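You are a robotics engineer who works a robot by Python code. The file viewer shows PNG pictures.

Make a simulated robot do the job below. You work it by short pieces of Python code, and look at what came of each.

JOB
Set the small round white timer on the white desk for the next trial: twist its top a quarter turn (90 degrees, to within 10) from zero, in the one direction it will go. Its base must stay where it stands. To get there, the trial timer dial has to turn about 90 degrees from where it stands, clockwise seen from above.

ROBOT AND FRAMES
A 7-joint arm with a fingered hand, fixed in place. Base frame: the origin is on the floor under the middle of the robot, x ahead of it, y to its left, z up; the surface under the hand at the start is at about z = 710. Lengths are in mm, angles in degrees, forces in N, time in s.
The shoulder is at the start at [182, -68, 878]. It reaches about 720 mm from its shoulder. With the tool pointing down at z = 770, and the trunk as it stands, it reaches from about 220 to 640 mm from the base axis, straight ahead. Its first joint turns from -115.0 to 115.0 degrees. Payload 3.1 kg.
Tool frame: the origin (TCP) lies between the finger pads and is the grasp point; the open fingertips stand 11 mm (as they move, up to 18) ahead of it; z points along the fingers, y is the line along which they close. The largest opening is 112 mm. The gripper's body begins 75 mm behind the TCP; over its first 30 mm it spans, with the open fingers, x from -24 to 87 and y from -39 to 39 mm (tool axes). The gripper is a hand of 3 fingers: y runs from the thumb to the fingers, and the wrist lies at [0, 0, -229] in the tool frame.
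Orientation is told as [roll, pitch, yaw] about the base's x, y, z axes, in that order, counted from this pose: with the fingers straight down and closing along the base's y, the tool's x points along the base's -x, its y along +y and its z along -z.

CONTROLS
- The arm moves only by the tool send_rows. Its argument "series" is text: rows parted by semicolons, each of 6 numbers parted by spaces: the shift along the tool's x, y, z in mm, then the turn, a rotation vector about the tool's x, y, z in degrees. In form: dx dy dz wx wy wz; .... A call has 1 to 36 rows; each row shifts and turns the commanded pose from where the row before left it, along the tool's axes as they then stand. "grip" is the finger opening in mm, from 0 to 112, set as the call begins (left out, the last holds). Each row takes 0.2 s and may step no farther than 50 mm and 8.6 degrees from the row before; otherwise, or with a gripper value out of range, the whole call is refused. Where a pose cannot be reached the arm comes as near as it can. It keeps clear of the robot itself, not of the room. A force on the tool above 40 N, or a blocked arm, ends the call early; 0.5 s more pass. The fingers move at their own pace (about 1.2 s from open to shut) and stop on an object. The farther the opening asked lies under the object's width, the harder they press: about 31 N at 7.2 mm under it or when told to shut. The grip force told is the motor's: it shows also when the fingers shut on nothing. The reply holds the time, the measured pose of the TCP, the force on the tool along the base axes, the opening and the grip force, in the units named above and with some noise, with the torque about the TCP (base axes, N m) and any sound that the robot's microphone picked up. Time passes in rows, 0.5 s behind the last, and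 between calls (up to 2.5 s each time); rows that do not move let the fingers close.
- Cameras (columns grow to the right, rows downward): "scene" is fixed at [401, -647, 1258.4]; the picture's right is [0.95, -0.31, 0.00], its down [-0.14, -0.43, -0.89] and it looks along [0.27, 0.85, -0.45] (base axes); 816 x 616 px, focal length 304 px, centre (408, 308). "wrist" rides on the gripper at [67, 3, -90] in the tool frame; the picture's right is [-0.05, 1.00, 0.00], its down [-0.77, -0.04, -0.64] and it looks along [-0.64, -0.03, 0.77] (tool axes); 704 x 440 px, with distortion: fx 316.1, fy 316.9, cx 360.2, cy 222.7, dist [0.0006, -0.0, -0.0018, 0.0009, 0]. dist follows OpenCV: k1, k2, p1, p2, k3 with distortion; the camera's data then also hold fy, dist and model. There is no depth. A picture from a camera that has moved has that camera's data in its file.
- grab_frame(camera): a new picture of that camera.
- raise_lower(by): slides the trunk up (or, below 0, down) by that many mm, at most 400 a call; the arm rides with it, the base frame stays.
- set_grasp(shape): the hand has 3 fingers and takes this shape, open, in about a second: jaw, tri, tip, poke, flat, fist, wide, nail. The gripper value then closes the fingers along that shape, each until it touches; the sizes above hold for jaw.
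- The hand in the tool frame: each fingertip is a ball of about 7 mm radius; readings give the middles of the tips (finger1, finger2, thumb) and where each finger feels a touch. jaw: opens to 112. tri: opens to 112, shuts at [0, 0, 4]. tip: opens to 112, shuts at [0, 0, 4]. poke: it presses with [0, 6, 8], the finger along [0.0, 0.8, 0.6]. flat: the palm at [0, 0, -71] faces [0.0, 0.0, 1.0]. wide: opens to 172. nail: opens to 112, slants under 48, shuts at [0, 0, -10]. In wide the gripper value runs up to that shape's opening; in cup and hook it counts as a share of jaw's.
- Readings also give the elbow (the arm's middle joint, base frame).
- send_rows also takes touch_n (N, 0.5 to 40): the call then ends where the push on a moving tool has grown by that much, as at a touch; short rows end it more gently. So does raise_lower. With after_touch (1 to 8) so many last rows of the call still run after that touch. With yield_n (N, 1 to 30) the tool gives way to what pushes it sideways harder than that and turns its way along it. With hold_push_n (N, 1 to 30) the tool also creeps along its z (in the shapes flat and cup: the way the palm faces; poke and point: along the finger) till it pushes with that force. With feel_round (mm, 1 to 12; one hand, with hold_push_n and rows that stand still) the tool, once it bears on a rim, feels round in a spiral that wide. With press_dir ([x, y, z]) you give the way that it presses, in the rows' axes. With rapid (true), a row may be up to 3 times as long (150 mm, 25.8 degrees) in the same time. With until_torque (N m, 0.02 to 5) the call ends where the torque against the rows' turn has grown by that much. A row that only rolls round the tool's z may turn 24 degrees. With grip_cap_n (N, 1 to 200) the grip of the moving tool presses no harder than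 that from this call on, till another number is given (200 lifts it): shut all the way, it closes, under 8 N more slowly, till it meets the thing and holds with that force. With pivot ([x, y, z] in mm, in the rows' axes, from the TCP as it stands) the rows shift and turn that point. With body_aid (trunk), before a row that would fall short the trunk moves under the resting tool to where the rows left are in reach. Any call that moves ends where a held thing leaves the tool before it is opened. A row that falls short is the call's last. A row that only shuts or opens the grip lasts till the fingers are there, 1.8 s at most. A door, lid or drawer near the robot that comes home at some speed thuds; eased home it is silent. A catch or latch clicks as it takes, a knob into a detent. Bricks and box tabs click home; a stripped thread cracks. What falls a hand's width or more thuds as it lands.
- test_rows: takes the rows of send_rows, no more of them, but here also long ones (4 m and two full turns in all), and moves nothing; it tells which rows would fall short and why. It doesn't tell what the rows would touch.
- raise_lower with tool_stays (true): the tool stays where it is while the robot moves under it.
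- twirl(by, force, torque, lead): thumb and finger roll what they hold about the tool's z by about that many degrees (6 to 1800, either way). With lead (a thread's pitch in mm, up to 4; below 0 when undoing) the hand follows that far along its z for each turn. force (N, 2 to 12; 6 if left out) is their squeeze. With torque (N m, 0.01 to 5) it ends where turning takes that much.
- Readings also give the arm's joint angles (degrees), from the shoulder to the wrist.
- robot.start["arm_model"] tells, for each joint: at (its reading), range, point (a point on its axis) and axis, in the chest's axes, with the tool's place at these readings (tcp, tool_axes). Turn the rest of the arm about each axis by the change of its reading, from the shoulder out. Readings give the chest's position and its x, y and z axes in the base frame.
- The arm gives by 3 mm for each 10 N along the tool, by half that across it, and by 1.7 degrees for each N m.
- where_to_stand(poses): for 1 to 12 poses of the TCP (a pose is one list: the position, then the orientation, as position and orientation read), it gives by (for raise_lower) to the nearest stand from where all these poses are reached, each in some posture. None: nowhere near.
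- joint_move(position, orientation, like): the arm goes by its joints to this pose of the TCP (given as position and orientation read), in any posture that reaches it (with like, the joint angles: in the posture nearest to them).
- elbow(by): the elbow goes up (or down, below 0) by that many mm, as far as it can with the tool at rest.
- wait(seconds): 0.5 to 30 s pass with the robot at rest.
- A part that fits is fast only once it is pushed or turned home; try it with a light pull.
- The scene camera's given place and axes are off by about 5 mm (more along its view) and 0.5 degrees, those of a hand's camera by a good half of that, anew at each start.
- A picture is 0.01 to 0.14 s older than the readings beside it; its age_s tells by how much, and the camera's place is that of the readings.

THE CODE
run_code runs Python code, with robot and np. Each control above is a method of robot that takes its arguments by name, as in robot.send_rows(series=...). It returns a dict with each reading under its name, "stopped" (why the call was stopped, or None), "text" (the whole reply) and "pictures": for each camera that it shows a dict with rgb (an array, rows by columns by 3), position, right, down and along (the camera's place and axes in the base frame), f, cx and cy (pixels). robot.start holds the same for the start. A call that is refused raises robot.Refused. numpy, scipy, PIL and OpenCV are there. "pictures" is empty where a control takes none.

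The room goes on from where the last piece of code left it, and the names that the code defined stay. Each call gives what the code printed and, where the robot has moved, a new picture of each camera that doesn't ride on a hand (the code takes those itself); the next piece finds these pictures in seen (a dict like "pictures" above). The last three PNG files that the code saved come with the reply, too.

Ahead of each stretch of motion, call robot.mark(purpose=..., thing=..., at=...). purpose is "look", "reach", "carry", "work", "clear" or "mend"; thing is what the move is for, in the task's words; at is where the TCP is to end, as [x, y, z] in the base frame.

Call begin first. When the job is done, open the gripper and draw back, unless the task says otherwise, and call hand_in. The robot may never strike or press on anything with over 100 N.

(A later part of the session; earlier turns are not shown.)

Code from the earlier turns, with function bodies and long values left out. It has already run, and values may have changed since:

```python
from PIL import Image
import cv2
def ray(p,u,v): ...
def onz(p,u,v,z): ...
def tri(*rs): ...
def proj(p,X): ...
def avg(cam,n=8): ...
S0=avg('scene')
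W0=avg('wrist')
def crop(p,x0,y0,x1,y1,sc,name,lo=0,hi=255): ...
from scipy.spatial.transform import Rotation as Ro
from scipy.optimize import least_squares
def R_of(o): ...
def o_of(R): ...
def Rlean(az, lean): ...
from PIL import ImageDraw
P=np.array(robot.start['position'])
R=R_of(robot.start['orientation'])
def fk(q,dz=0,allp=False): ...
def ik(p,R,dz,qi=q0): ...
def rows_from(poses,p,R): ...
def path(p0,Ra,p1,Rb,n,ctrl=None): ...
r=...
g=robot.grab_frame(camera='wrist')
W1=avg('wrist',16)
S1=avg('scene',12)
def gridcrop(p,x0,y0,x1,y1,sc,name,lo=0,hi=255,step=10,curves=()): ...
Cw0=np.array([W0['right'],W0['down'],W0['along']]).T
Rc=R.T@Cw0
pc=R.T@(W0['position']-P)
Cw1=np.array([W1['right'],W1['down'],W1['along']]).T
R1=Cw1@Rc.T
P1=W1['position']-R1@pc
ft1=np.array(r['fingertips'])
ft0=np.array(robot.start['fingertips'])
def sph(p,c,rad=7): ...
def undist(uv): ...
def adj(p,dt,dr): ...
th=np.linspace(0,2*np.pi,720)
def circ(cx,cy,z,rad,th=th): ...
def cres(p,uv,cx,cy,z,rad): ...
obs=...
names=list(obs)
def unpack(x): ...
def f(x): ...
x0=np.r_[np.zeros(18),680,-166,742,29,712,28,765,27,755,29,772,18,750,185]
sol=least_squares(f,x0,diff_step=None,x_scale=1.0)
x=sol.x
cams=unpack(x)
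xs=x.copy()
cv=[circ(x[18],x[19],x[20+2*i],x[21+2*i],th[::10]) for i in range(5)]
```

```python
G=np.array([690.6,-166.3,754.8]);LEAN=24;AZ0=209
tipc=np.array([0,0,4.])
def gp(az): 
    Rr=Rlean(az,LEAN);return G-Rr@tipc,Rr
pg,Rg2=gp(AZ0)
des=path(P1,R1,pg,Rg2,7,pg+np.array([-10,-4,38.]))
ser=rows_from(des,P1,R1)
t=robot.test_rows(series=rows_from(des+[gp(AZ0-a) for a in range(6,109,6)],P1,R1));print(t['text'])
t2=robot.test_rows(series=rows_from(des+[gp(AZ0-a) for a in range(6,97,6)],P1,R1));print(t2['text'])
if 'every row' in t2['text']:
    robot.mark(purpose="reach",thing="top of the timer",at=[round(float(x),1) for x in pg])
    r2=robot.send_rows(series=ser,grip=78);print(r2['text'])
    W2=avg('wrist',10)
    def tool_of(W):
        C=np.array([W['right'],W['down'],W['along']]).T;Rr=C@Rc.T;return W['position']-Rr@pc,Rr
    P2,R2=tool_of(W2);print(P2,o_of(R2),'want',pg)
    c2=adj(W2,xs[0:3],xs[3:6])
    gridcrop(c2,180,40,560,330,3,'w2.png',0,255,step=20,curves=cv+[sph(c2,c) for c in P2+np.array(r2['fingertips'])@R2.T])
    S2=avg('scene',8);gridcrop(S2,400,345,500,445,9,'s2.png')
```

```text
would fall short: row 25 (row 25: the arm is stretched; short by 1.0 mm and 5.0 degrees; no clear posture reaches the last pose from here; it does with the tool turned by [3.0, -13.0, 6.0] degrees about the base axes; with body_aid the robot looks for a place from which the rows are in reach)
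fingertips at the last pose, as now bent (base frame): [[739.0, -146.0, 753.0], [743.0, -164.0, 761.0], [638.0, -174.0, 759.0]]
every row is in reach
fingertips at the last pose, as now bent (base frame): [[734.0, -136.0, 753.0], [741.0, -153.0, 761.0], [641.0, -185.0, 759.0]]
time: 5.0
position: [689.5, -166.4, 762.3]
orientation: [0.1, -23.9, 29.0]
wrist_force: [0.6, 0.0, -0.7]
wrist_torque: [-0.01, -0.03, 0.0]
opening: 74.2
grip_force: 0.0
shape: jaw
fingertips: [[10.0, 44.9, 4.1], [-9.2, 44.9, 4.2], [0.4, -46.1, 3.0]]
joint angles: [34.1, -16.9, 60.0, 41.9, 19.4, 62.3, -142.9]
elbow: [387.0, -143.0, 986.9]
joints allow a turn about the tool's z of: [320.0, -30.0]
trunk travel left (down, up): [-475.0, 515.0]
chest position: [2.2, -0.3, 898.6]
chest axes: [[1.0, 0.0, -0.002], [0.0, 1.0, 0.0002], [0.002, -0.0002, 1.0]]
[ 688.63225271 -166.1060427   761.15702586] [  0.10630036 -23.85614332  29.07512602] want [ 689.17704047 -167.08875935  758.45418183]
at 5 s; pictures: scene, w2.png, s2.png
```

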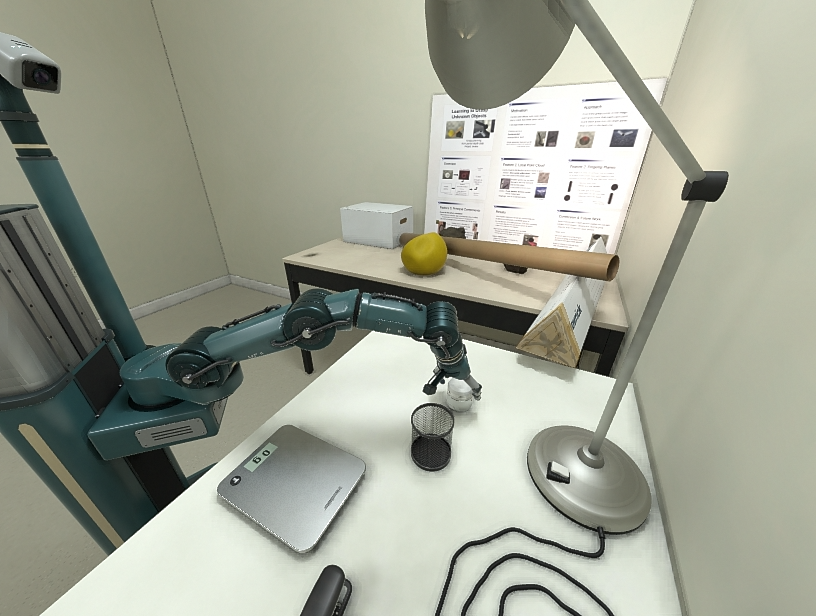

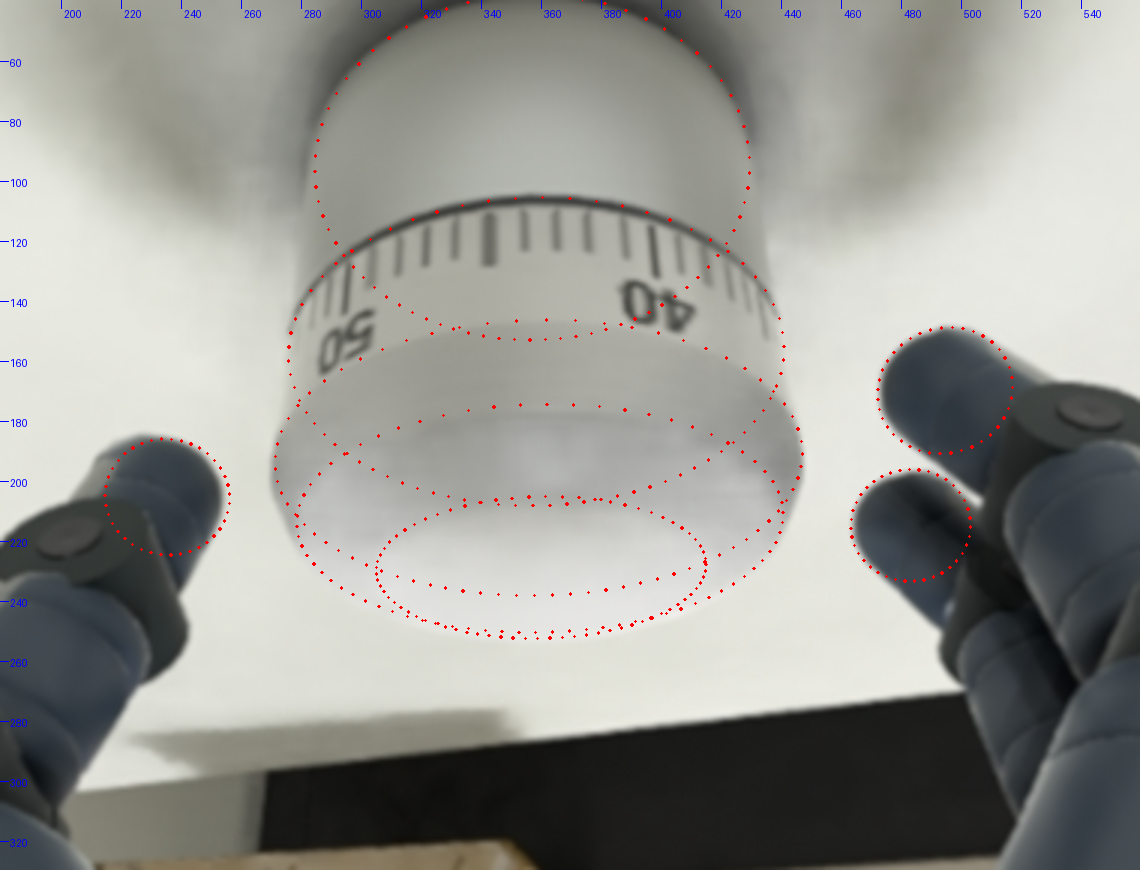

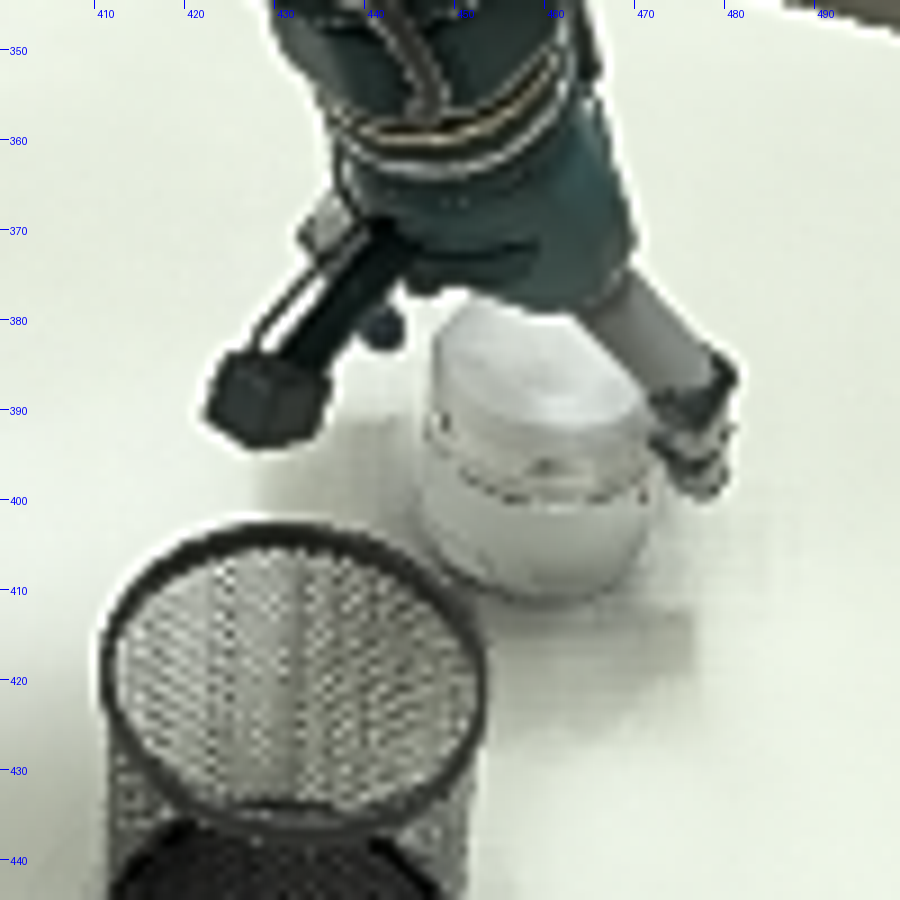

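```python
robot.mark(purpose="reach",thing="top of the timer",at=[round(float(x),1) for x in pg])
dl=R2.T@(pg+[0,0.2,-0.6]-P2)
r3=robot.send_rows(series='%.2f %.2f %.2f 0 0 0'%tuple(dl),grip=70)
print(r3['position'],r3['wrist_force'],r3['opening'],r3['fingertips'])
r4=robot.send_rows(series='0 0 0 0 0 0; 0 0 0 0 0 0; 0 0 0 0 0 0',grip=0,grip_cap_n=26);print(r4['text'])
W3=avg('wrist',10);P3,R3=tool_of(W3);print(P3,o_of(R3),'want',pg)
print(P3+np.array(r4['fingertips'])@R3.T)
c3=adj(W3,xs[0:3],xs[3:6])
gridcrop(c3,180,20,560,310,3,'w3.png',0,255,step=20,curves=cv[:2]+[sph(c3,c) for c in P3+np.array(r4['fingertips'])@R3.T])
```

```text
[688.4, -166.9, 758.9] [0.0, 0.9, -0.1] 70.8 [[9.6, 40.0, 5.5], [-10.8, 39.6, 4.8], [-0.2, -38.9, 4.0]]
time: 7.0
position: [688.7, -166.9, 758.9]
orientation: [0.1, -23.9, 29.0]
wrist_force: [0.1, -0.3, 0.1]
mean force: [-0.03, 0.17, -0.01]
wrist_torque: [-0.03, 0.04, 0.01]
opening: 53.3
grip_force: 25.9
shape: jaw
fingertips: [[9.5, 31.8, 4.3], [-11.0, 33.6, 3.8], [-0.3, -36.1, 2.8]]
touch: [[9.6, 28.3, 4.1], [-9.4, 28.4, 4.3], [-0.2, -31.8, 4.5]]
joint angles: [34.2, -16.9, 60.4, 42.1, 19.5, 61.8, -143.2]
elbow: [388.9, -141.5, 986.7]
joints allow a turn about the tool's z of: [320.0, -30.0]
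trunk travel left (down, up): [-475.0, 515.0]
chest position: [2.7, 0.3, 897.9]
chest axes: [[1.0, 0.0, -0.0022], [0.0, 1.0, 0.0003], [0.0022, -0.0003, 1.0]]
[ 688.74844028 -166.85373157  756.96336538] [  0.10972522 -24.03529501  29.11792059] want [ 689.17704047 -167.08875935  758.45418183]
[[ 667.19855446 -142.44668789  749.22198347]
 [ 682.50131875 -131.86378433  758.03067401]
 [ 707.57279059 -197.68519919  754.46615858]]
at 7 s; pictures: scene, w3.png
```

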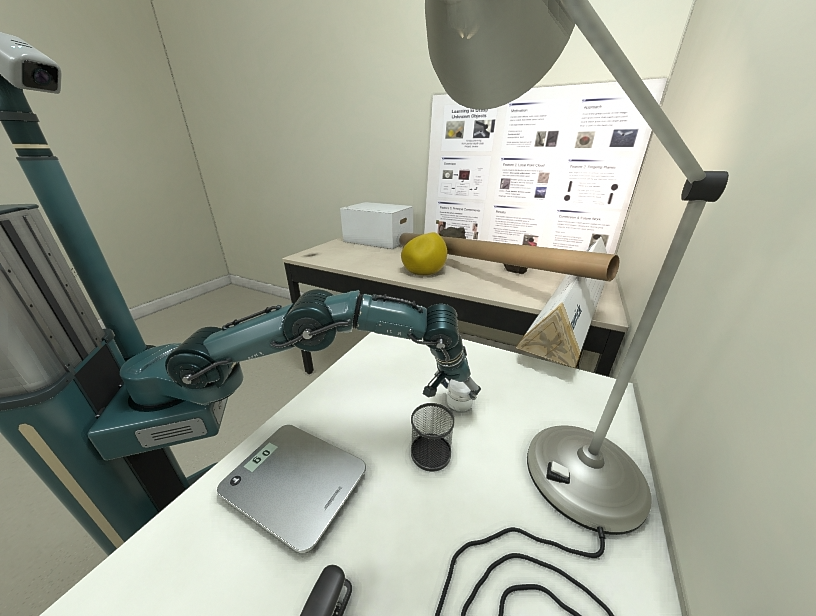

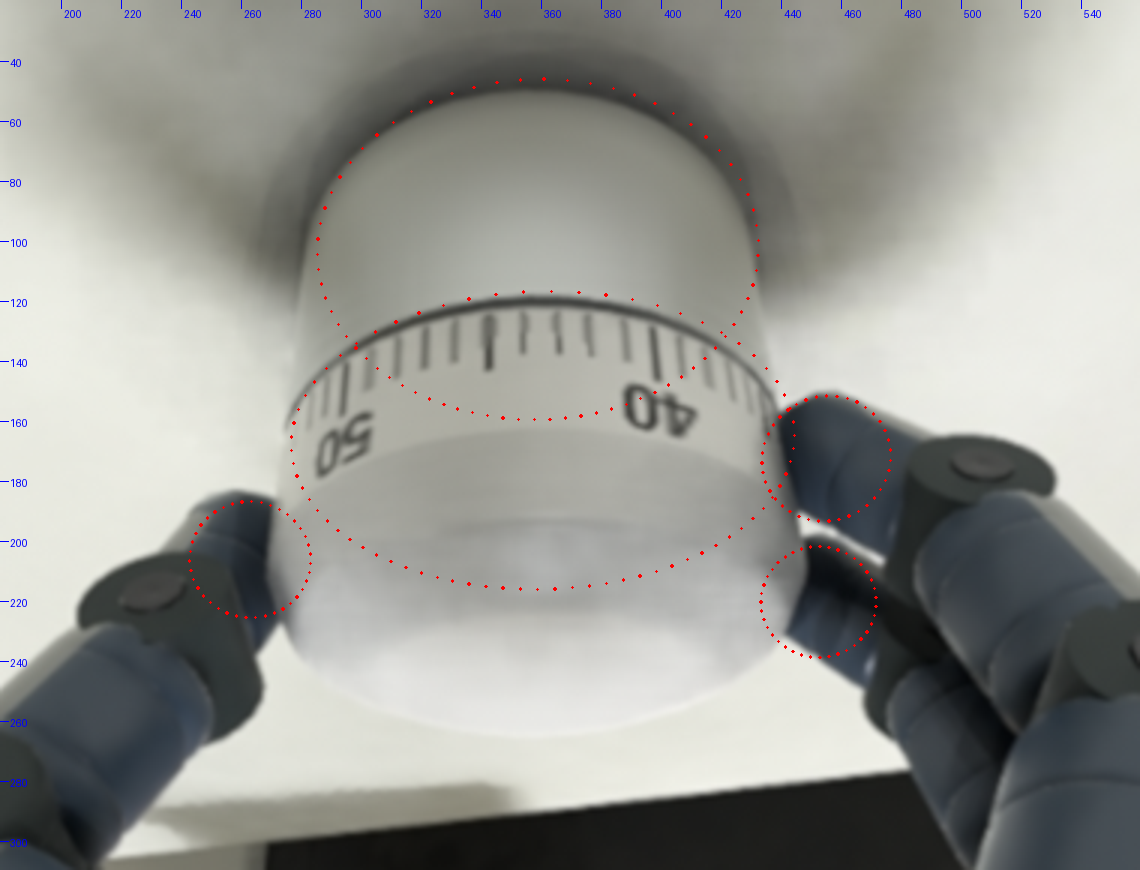

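```python
def seam_pts(W,model_c,cx,cy,z,rad,az0,span=60):
    gimg=np.asarray(W['rgb']).astype(float).mean(2)
    from scipy.ndimage import map_coordinates
    out=[]
    for a in np.arange(az0-span,az0+span+1,5):
        u,v=proj(model_c,circ(cx,cy,z,rad,np.radians([a])))[0]
        vs=np.arange(v-8,v+8,.1);pr=map_coordinates(gimg,[vs,np.full_like(vs,u)],order=3)
        out.append((u,vs[pr.argmin()]))
    return np.array(out)
for W,nm in ((W2,'W2'),(W3,'W3')):
    c=adj(W,xs[0:3],xs[3:6]);sp=undist(seam_pts(W,c,xs[18],xs[19],743.6,30.7,209))
    s_=least_squares(lambda y:cres(c,sp,y[0],y[1],y[2],30.7),[xs[18],xs[19],743.6],loss='soft_l1',f_scale=.3)
    print(nm,s_.x,np.std(s_.fun))
sx=s_.x
f1=P3+R3@np.array([10,33,4.]);a1=np.arctan2(f1[1]-sx[1],f1[0]-sx[0]);print(f1,np.hypot(*(f1-sx)[:2]),np.degrees(a1))
vert=np.array([[sx[0]+30.7*np.cos(a1),sx[1]+30.7*np.sin(a1),sx[2]+h] for h in (0,2,4,6,8,10)])
gridcrop(c3,410,130,490,220,12,'w3.png',0,200,curves=[circ(*sx,30.7,th[::6]),vert,sph(c3,f1)])
```

```text
W2 [ 690.33722577 -166.70326891  744.46648044] 0.08855299010238679
W3 [ 691.70019224 -166.98931395  744.30521039] 0.13580093199625928
[ 666.10836846 -141.68097473  749.29440375] 35.99240863285003 135.3191011526663
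at 7 s; pictures: w3.png
```

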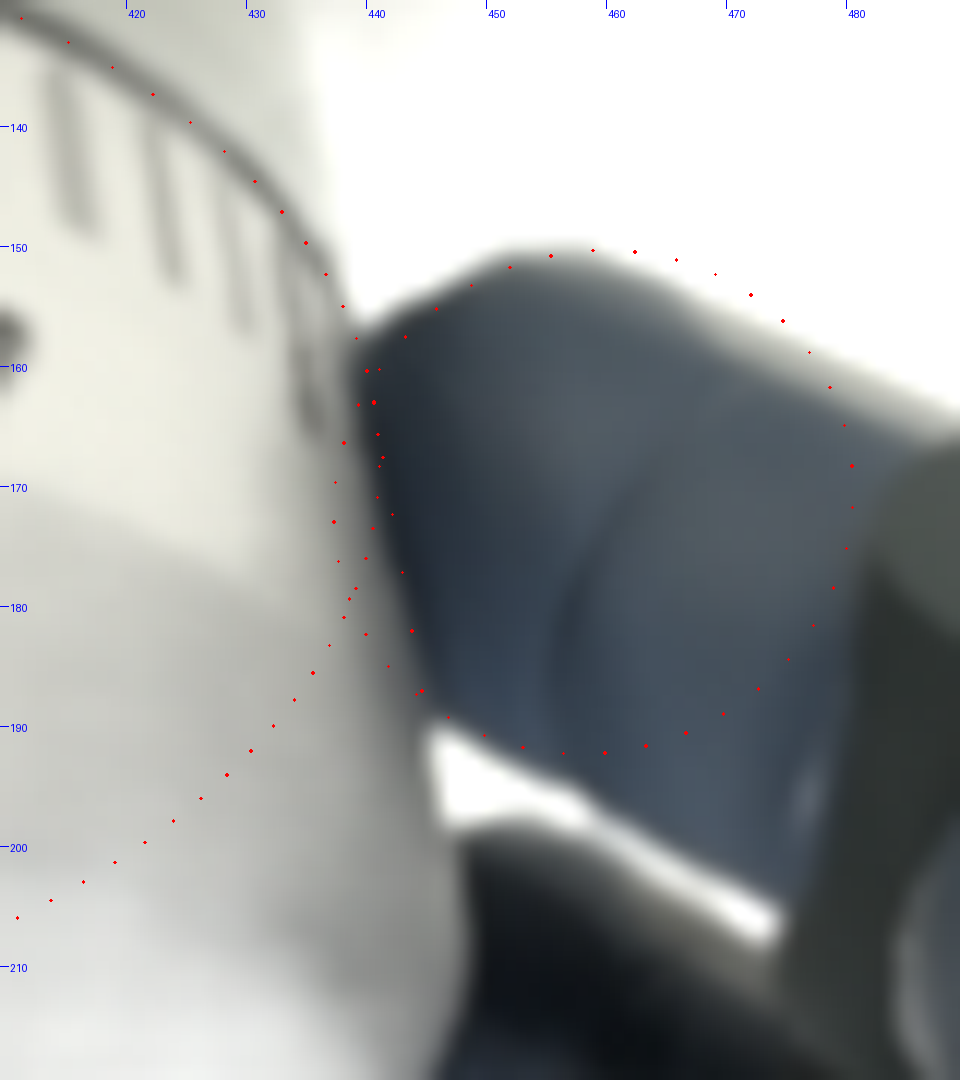

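```python
robot.mark(purpose="mend",thing="top of the timer (fingertip clear of its base)",at=[round(float(x),1) for x in P3+[0.6,0,2.8]])
dl=R3.T@np.array([0.6,-0.2,2.8])
r5=robot.send_rows(series='0 0 0 0 0 0; %.2f %.2f %.2f 0 0 0'%tuple(dl),grip=68)
print(r5['position'],r5['wrist_force'],r5['opening'],r5['fingertips'])
r6=robot.send_rows(series='0 0 0 0 0 0; 0 0 0 0 0 0',grip=0,grip_cap_n=23);print(r6['text'])
W4=avg('wrist',10);P4,R4=tool_of(W4);print(P4,o_of(R4))
def fit_seam(W,az,x0_):
    c=adj(W,xs[0:3],xs[3:6]);sp=undist(seam_pts(W,c,*x0_,30.7,az))
    s_=least_squares(lambda y:cres(c,sp,y[0],y[1],y[2],30.7),x0_,loss='soft_l1',f_scale=.3);return c,s_.x,np.std(s_.fun)
c4,sx4,e=fit_seam(W4,209,sx);print('seam',sx4,e)
print(P4+np.array(r6['fingertips'])@R4.T)
gridcrop(c4,180,20,560,310,3,'w4.png',0,255,step=20,curves=[circ(*sx4,30.7,th[::10])])
S4=avg('scene',8)
```

```text
[689.2, -167.8, 762.2] [0.0, 0.4, -0.1] 68.5 [[10.4, 41.1, 5.3], [-10.5, 39.5, 4.6], [-0.3, -42.8, 2.6]]
time: 9.9
position: [689.2, -168.0, 761.9]
orientation: [0.1, -23.9, 29.0]
wrist_force: [0.5, -0.2, -0.1]
mean force: [-0.04, 0.15, 0.06]
wrist_torque: [-0.01, 0.03, -0.03]
opening: 55.2
grip_force: 22.7
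shape: jaw
fingertips: [[9.6, 30.6, 4.4], [-10.5, 32.3, 3.7], [-0.1, -38.8, 3.9]]
touch: [[9.1, 26.2, 4.5], [-9.3, 27.9, 4.8], [0.1, -32.9, 3.3]]
joint angles: [33.9, -16.6, 60.3, 41.5, 19.4, 62.5, -143.0]
elbow: [386.4, -144.6, 984.8]
joints allow a turn about the tool's z of: [320.0, -30.0]
trunk travel left (down, up): [-475.0, 515.0]
chest position: [2.6, 0.3, 897.9]
chest axes: [[1.0, 0.0, -0.0021], [0.0, 1.0, 0.0003], [0.0021, -0.0003, 1.0]]
[ 689.22514498 -166.71976238  760.77498845] [ 2.76382060e-02 -2.39807558e+01  2.91706906e+01]
seam [ 692.16370573 -169.11391705  745.65648032] 2.8659754260415333
[[ 668.20626682 -143.40741993  752.86777223]
 [ 683.16596475 -133.11080718  761.67650134]
 [ 709.60669466 -199.77391958  757.23443423]]
at 10 s; pictures: scene, w4.png
```

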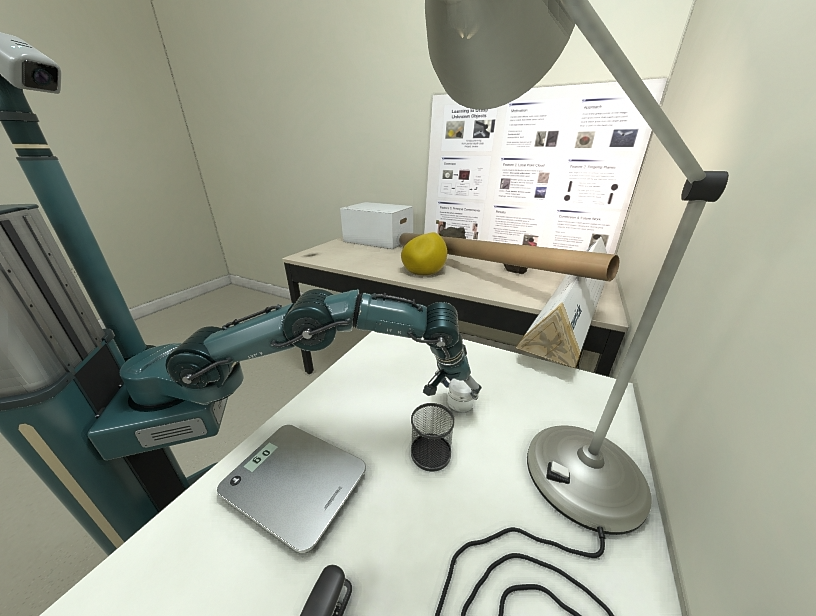

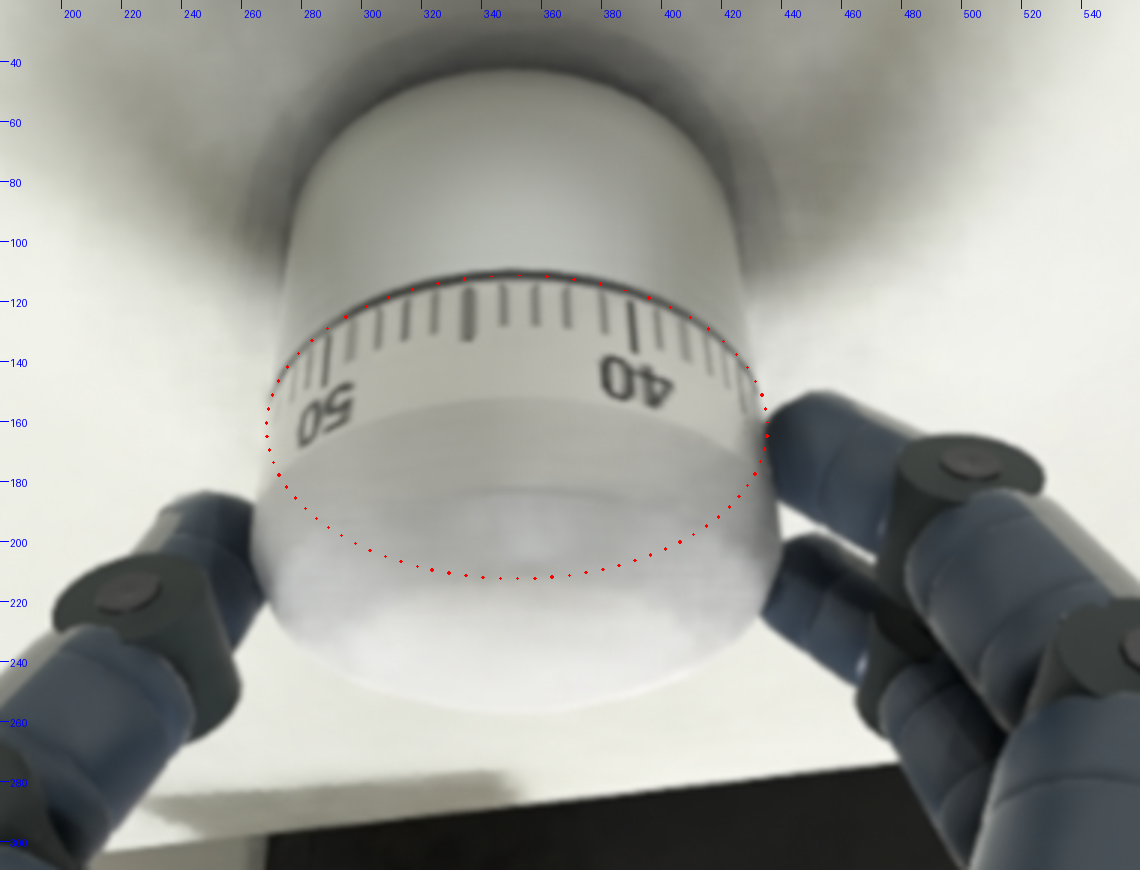

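```python
c4,sx4,e=fit_seam(W4,209,np.array([692.2,-169.1,745.0]));print('seam',sx4,e)
axT=R4.T@(np.array([sx4[0],sx4[1],757.])-P4);print('axis point in tool',axT)
dn=R4.T@np.array([0,0,-1.]);print(dn)
pd=dn*0.7+np.array([0,0,.3]);pd/=np.linalg.norm(pd)
robot.mark(purpose="work",thing="top of the timer: press down and twist a quarter turn clockwise",at=[round(float(x),1) for x in np.array([sx4[0],sx4[1],757.])-Rlean(117,LEAN)@axT])
r7=robot.send_rows(series='; '.join(['0 0 0 0 0 0']*5),hold_push_n=12,press_dir=[float(x) for x in pd]);print(r7['text'])
W5=avg('wrist',8);P5,R5=tool_of(W5);print(P5,o_of(R5))
c5,sx5,e=fit_seam(W5,209,sx4);print('seam',sx5,e,R5.T@(np.array([sx5[0],sx5[1],757.])-P5))
print(P5+np.array(r7['fingertips'])@R5.T)
gridcrop(c5,180,20,560,310,3,'w5.png',0,255,step=20,curves=[circ(*sx5,30.7,th[::10])])
```

```text
seam [ 692.89771831 -168.92505883  744.86818721] 0.15913457680458618
axis point in tool [-0.41395486 -3.71770101  4.31392506]
[ 4.06387429e-01 -4.62839144e-04  9.13649951e-01]
time: 11.1
position: [689.3, -167.0, 759.8]
orientation: [-0.2, -24.2, 29.1]
wrist_force: [-0.8, -0.4, 11.8]
mean force: [-0.71, -0.67, 9.71]
wrist_torque: [0.05, -0.01, 0.01]
opening: 53.6
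grip_force: 22.8
shape: jaw
fingertips: [[10.3, 30.3, 3.8], [-10.5, 32.3, 3.7], [-0.8, -37.0, 3.1]]
touch: [[9.5, 27.7, 4.4], [-8.8, 28.3, 4.0], [-0.1, -33.1, 3.2]]
joint angles: [33.7, -16.3, 61.0, 41.0, 19.6, 62.2, -143.2]
elbow: [386.5, -147.6, 983.5]
joints allow a turn about the tool's z of: [320.0, -30.0]
trunk travel left (down, up): [-475.0, 515.0]
chest position: [0.5, 0.7, 897.4]
chest axes: [[1.0, 0.0001, 0.0], [-0.0001, 1.0, -0.0002], [0.0, 0.0002, 1.0]]
[ 688.32912289 -167.71409113  758.56612253] [ -0.11538632 -24.20161333  29.0376222 ]
seam [ 691.7838586  -169.61525469  744.02130148] 1.0785232685639266 [-1.27168091 -3.33440451  2.29516472]
[[ 666.79406171 -145.02387713  750.82304445]
 [ 682.37901236 -134.08455533  759.43782894]
 [ 708.01427573 -199.11012082  756.13378802]]
at 11 s; pictures: scene, w5.png
```

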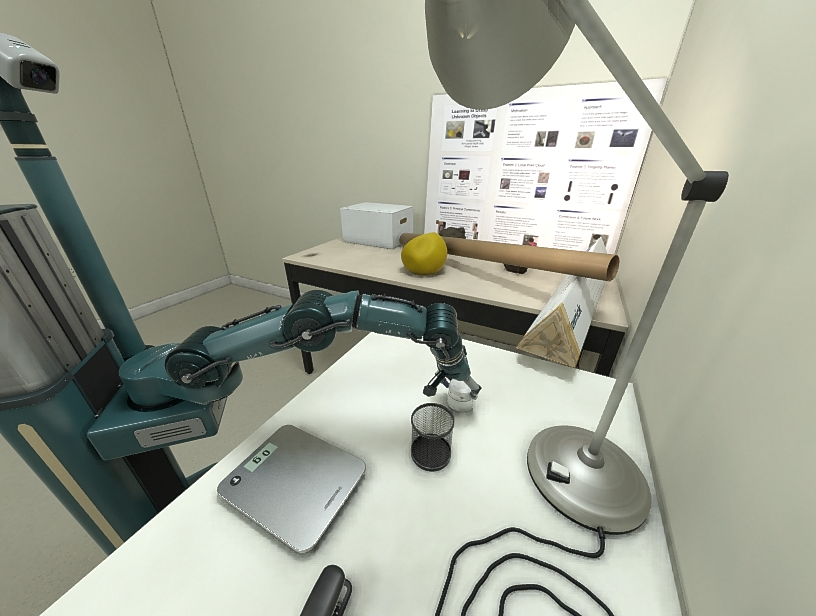

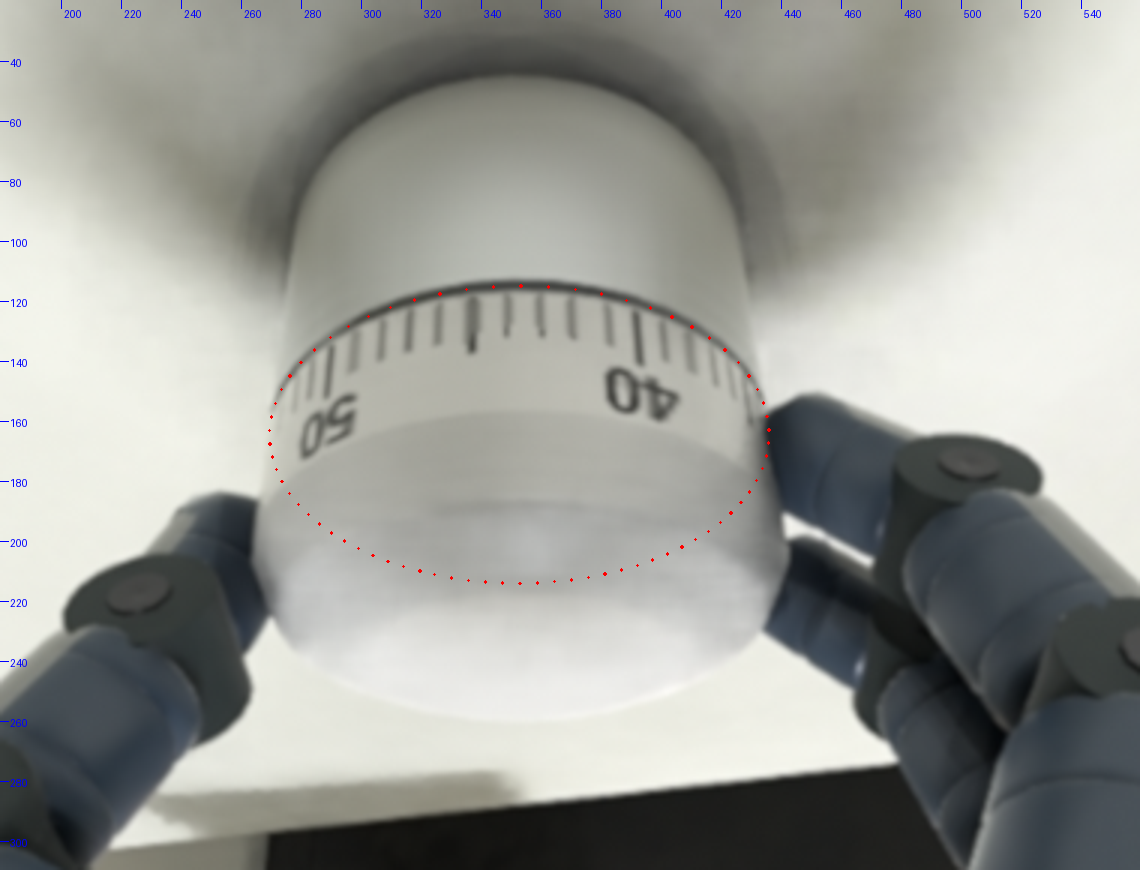

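```python
dn=np.array([np.sin(np.radians(LEAN)),0,np.cos(np.radians(LEAN))])
piv=[0.1,-3.4,4.2]
def turn_rows(steps): return '; '.join('0 0 0 %.4f %.4f %.4f'%tuple(dn*s) for s in steps)
r8=robot.send_rows(series=turn_rows([2,4,5,6,6,6,6,5,4,2]),pivot=piv,hold_push_n=12,press_dir=[float(x) for x in dn]);print(r8['text'])
W6=avg('wrist',8);P6,R6=tool_of(W6);print(P6,o_of(R6))
c6,sx6,e=fit_seam(W6,163,sx5);print('seam',sx6,e,R6.T@(np.array([sx6[0],sx6[1],757.])-P6))
gridcrop(c6,180,20,560,310,3,'w6.png',0,255,step=20,curves=[circ(*sx6,30.7,th[::10])])
S6=avg('scene',12)
ims=[crop(s_,438,370,486,420,11,None,60,255) for s_ in (S0,S6)]
im=Image.new('RGB',(ims[0].width*2,ims[0].height));[im.paste(a,(i*a.width,0)) for i,a in enumerate(ims)];im.save('s6.png')
```

```text
time: 13.5
position: [691.7, -165.4, 759.6]
orientation: [0.1, -24.4, -16.8]
wrist_force: [-2.4, 0.2, 11.4]
wrist_torque: [-0.02, -0.03, 0.01]
opening: 53.1
grip_force: 22.7
shape: jaw
fingertips: [[10.3, 30.3, 3.8], [-10.5, 32.3, 3.7], [-0.8, -37.0, 3.1]]
touch: [[8.9, 27.3, 3.9], [-9.5, 26.8, 3.7], [0.1, -33.0, 2.7]]
joint angles: [25.7, -15.2, 49.0, 64.5, -3.6, 42.2, -81.6]
elbow: [383.2, -99.2, 1026.8]
joints allow a turn about the tool's z of: [270.0, -90.0]
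trunk travel left (down, up): [-475.0, 515.0]
chest position: [0.5, 0.9, 897.4]
chest axes: [[1.0, 0.0, -0.0001], [0.0, 1.0, -0.0005], [0.0001, 0.0005, 1.0]]
[ 691.23941302 -163.83914908  757.42994068] [  0.13559378 -24.42634409 -16.79523485]
seam [ 691.61900789 -167.46489661  744.33067144] 3.0173416350846134 [-1.10725333 -3.36335006  0.96707506]
at 13 s; pictures: scene, w6.png, s6.png
```

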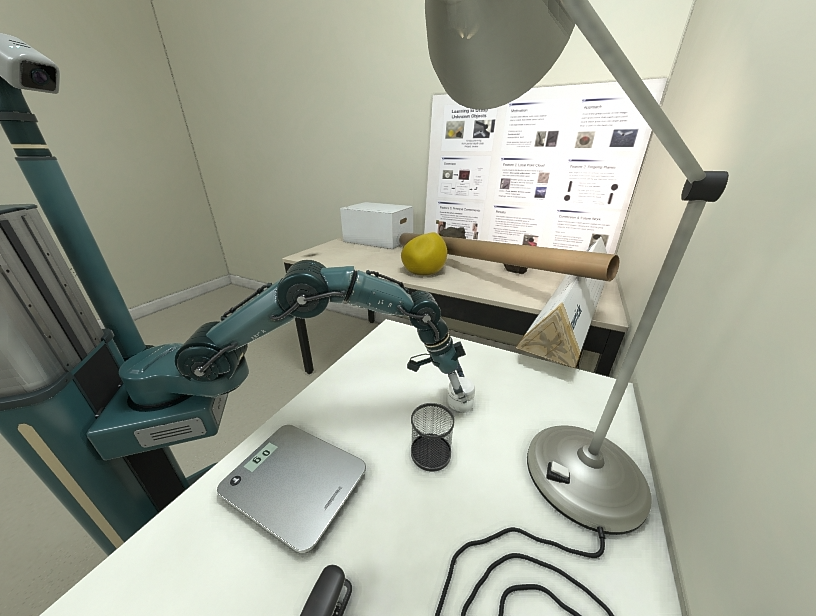

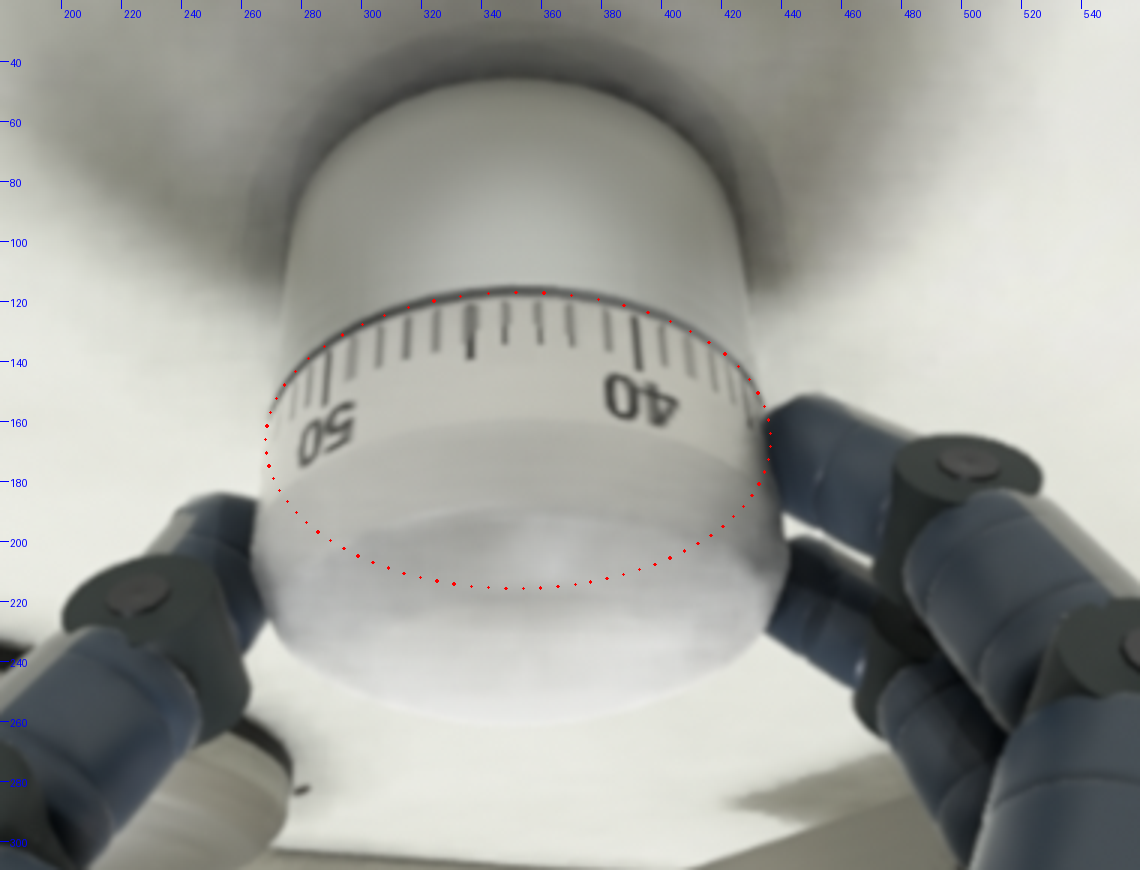

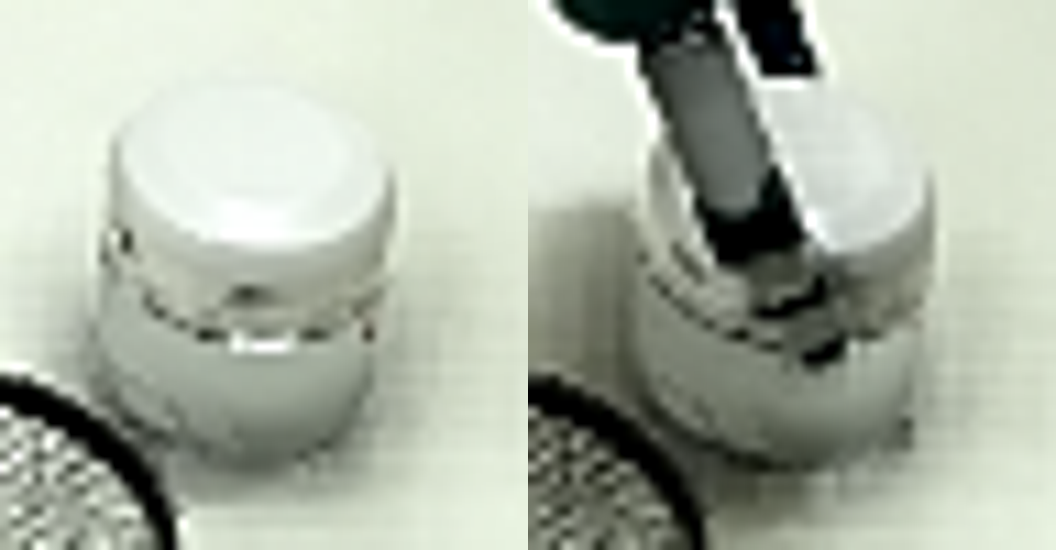

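```python
S6=avg('scene',30)
def red(p):
    a=np.asarray(p['rgb']).astype(float);return a[...,0]-a[...,1]
tiles=[]
for s_ in (S0,S1,S2,S6):
    a=crop(s_,444,386,480,416,8,None,60,255)
    rr=np.clip((red(s_)[386:416,444:480]+10)*10,0,255).astype(np.uint8)
    b=Image.fromarray(rr).resize((36*8,30*8),Image.NEAREST).convert('RGB')
    tiles.append((a,b))
im=Image.new('RGB',(288*4,480))
for i,(a,b) in enumerate(tiles): im.paste(a,(288*i,0));im.paste(b,(288*i,240))
im.save('s6.png')
np.set_printoptions(linewidth=200)
for s_ in (S0,S6): print(red(s_)[396:405,461:476].round(0).astype(int));print(np.asarray(s_['rgb'])[396:405,461:476,1].round(0).astype(int))
```

```text
[[-4 -5 -5 -5 -5 -4 -4 -4 -4 -5 -4 -5 -6 -7 -7]
 [-4 -4 -5 -5 -5 -4 -5 -4 -5 -4 -4 -4 -5 -6 -7]
 [-4 -4 -5 -5 -5 -4 -5 -5 -5 -3 -2 -3 -5 -6 -7]
 [-5 -5 -5 -5 -5 -4 -5 -5 -5 -2  0 -2 -5 -7 -7]
 [-6 -6 -6 -6 -6 -6 -6 -6 -6 -3 -1 -3 -6 -6 -7]
 [ 0  0  0 -7 -7 -7 -8 -7 -7 -6 -4 -5 -6 -7 -7]
 [-8 -8 -8 -8 -8 -7 -8 -8 -8 -7 -6 -6 -7 -7 -6]
 [-8 -8 -8 -8 -8 -8 -8 -8 -8 -7 -6 -6 -6 -6 -7]
 [-8 -8 -8 -8 -8 -8 -7 -7 -7 -7 -6 -6 -6 -6 -6]]
[[137 159 177 183 184 182 184 185 191 193 178 168 207 213 218]
 [148 156 170 176 185 184 187 172 175 158 153 178 212 207 214]
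 [188 197 197 192 192 177 170 175 188 145 176 194 205 198 209]
 [176 178 177 181 178 162 170 165 172 200 154 193 204 200 210]
 [157 166 185 211 144 111 133 179 195 198 109 196 202 196 208]
 [255 255 255 224 192 199 200 196 193 196 186 196 190 195 205]
 [187 187 188 189 191 193 194 193 191 188 174 189 192 192 204]
 [192 192 193 193 192 192 192 188 186 181 168 188 194 200 208]
 [192 193 193 192 192 189 185 183 179 171 156 189 190 195 203]]
[[-4 -5 -5 -5 -5 -4 -4 -4 -4 -4 -4 -4 -5 -6 -7]
 [-5 -5 -5 -5 -5 -5 -4 -4 -4 -4 -4 -4 -4 -6 -7]
 [-4 -5 -5 -5 -5 -5 -5 -4 -4 -4 -4 -3 -4 -5 -6]
 [-4 -4 -5 -5 -5 -5 -5 -4 -4 -5 -5 -4 -4 -5 -6]
 [-5 -5 -5 -5 -5 -6 -6 -5 -6 -6 -6 -5 -5 -6 -6]
 [-5 -5 -6 -6 -6 -6 -7 -7 -7 -7 -8 -7 -6 -6 -7]
 [-6 -6 -6 -6 -6 -7 -8 -8 -8 -8 -8 -7 -7 -7 -7]
 [-6 -6 -6 -6 -6 -7 -7 -8 -8 -7 -7 -7 -7 -7 -7]
 [-6 -6 -6 -6 -7 -7 -7 -8 -8 -7 -7 -7 -6 -6 -7]]
[[149 141  97  38  97 109 118 137 152 159 157 170 174 205 218]
 [ 73  47  51  73 112 144 125 133 152 162 146 157 159 216 218]
 [ 63  91 120 125 123 139 135 144 158 142 140 155 191 208 212]
 [125 121 122 121 117 128 137 129 151 151 167 174 174 210 212]
 [129 119 124 130 124  92 128 110 117 163 199 196 189 205 206]
 [126 125 121 101  52  84 204 175 203 198 196 192 186 202 205]
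 [139 126  49  52  70 118 191 182 195 193 192 186 184 195 202]
 [138 154 117 114 162 169 193 189 193 190 187 174 184 192 209]
 [160 159 166 161 172 171 188 185 187 184 179 168 183 188 201]]
at 13 s; pictures: s6.png
```

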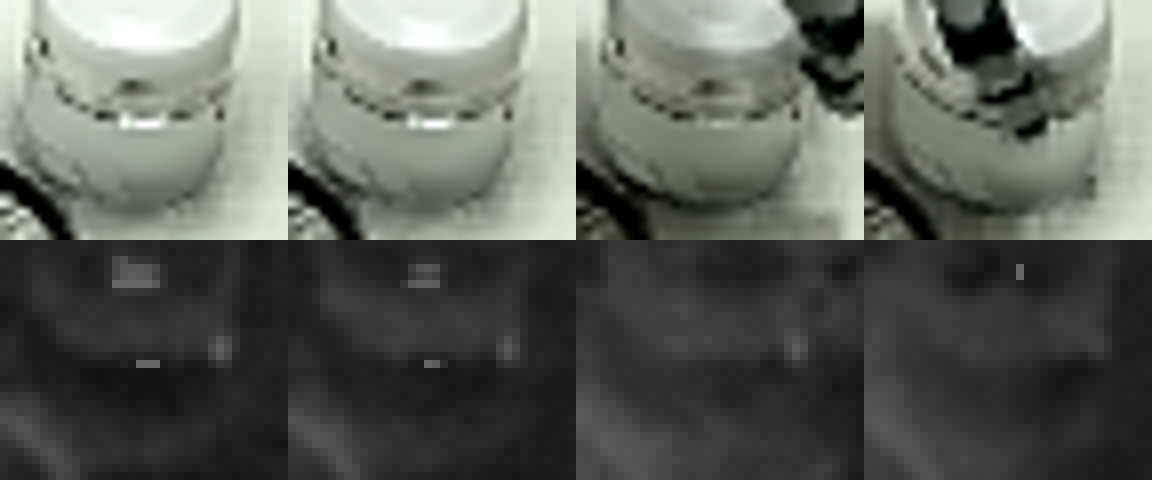

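```python
ser=turn_rows([2,4,5,6,6,6,6,5,3.5,2])
t=robot.test_rows(series=ser);print(t['text'])
if 'every row' in t['text']:
    r9=robot.send_rows(series=ser,pivot=piv,hold_push_n=11,press_dir=[float(x) for x in dn],until_torque=0.15);print(r9['text'])
    W7=avg('wrist',8);P7,R7=tool_of(W7);print(P7,o_of(R7))
    az7=180+o_of(R7)[2]
    c7,sx7,e=fit_seam(W7,az7,sx6);c7,sx7,e=fit_seam(W7,az7,sx7);print('seam',sx7,e)
    gridcrop(c7,180,20,560,310,3,'w7.png',0,255,step=20,curves=[circ(*sx7,30.7,th[::10])])
    S7=avg('scene',20)
    ims=[crop(s_,438,370,486,420,11,None,60,255) for s_ in (S0,S7)]
    im=Image.new('RGB',(ims[0].width*2,ims[0].height));[im.paste(a,(i*a.width,0)) for i,a in enumerate(ims)];im.save('s7.png')
    print(red(S7)[396:405,448:476].round(0).astype(int))
```

```text
every row is in reach
fingertips at the last pose, as now bent (base frame): [[716.0, -145.0, 746.0], [726.0, -160.0, 754.0], [660.0, -183.0, 750.0]]
time: 15.8
position: [694.0, -163.5, 757.6]
orientation: [0.2, -24.1, -62.2]
wrist_force: [-2.3, 2.0, 9.5]
wrist_torque: [-0.02, 0.07, 0.01]
opening: 53.7
grip_force: 23.2
shape: jaw
fingertips: [[10.3, 30.3, 3.8], [-10.0, 31.3, 3.8], [0.6, -37.5, 3.0]]
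touch: [[8.8, 25.7, 3.9], [-9.3, 27.7, 3.2], [0.6, -32.7, 2.8]]
joint angles: [9.4, -2.0, 63.8, 35.7, -21.1, 67.2, -29.4]
elbow: [421.5, -50.7, 970.4]
joints allow a turn about the tool's z of: [210.0, -140.0]
trunk travel left (down, up): [-475.0, 515.0]
chest position: [1.2, -0.5, 896.9]
chest axes: [[1.0, 0.0001, -0.0005], [-0.0001, 1.0, -0.0013], [0.0005, 0.0013, 1.0]]
[ 696.07454196 -162.73607196  757.923271  ] [  0.10569416 -24.2467358  -62.04095885]
seam [ 693.69770812 -165.98566132  745.02816713] 1.4438642103095924
[[-4 -4 -4 -5 -6 -7 -8 -6 -4 -4 -4 -4 -5 -5 -5 -5 -5 -5 -5 -5 -4 -4 -4 -4 -4 -4 -5 -6]
 [-4 -4 -5 -5 -6 -7 -7 -5 -4 -4 -4 -4 -4 -4 -5 -5 -5 -5 -5 -4 -4 -4 -4 -3 -3 -3 -4 -6]
 [-5 -5 -5 -6 -6 -7 -6 -4 -4 -4 -4 -4 -4 -4 -5 -5 -5 -5 -5 -5 -4 -4 -4 -3 -1 -1 -3 -6]
 [-4 -5 -5 -5 -6 -6 -5 -4 -3 -4 -4 -4 -4 -4 -5 -5 -5 -5 -5 -5 -5 -5 -5 -4 -2 -2 -4 -6]
 [-5 -5 -5 -5 -5 -6 -5 -5 -4 -4 -4 -5 -5 -5 -5 -5 -5 -5 -5 -5 -6 -6 -6 -6 -5 -4 -5 -6]
 [-4 -5 -5 -5 -5 -6 -6 -6 -6 -6 -5 -6 -6 -6 -6 -5 -5 -6 -6 -6 -7 -7 -7 -7 -7 -6 -6 -7]
 [-4 -4 -5 -5 -5 -6 -6 -6 -6 -7 -7 -7 -7 -7 -7 -7 -7 -7 -7 -7 -8 -8 -8 -8 -7 -7 -6 -6]
 [-4 -5 -5 -5 -5 -6 -6 -6 -6 -7 -7 -7 -7 -8 -7 -7 -8 -8 -8 -8 -8 -8 -8 -8 -7 -7 -6 -6]
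 [-4 -4 -5 -5 -5 -6 -6 -6 -6 -6 -7 -7 -7 -8 -8 -8 -8 -8 -8 -8 -8 -8 -8 -7 -7 -7 -6 -6]]
at 16 s; pictures: scene, w7.png, s7.png
```

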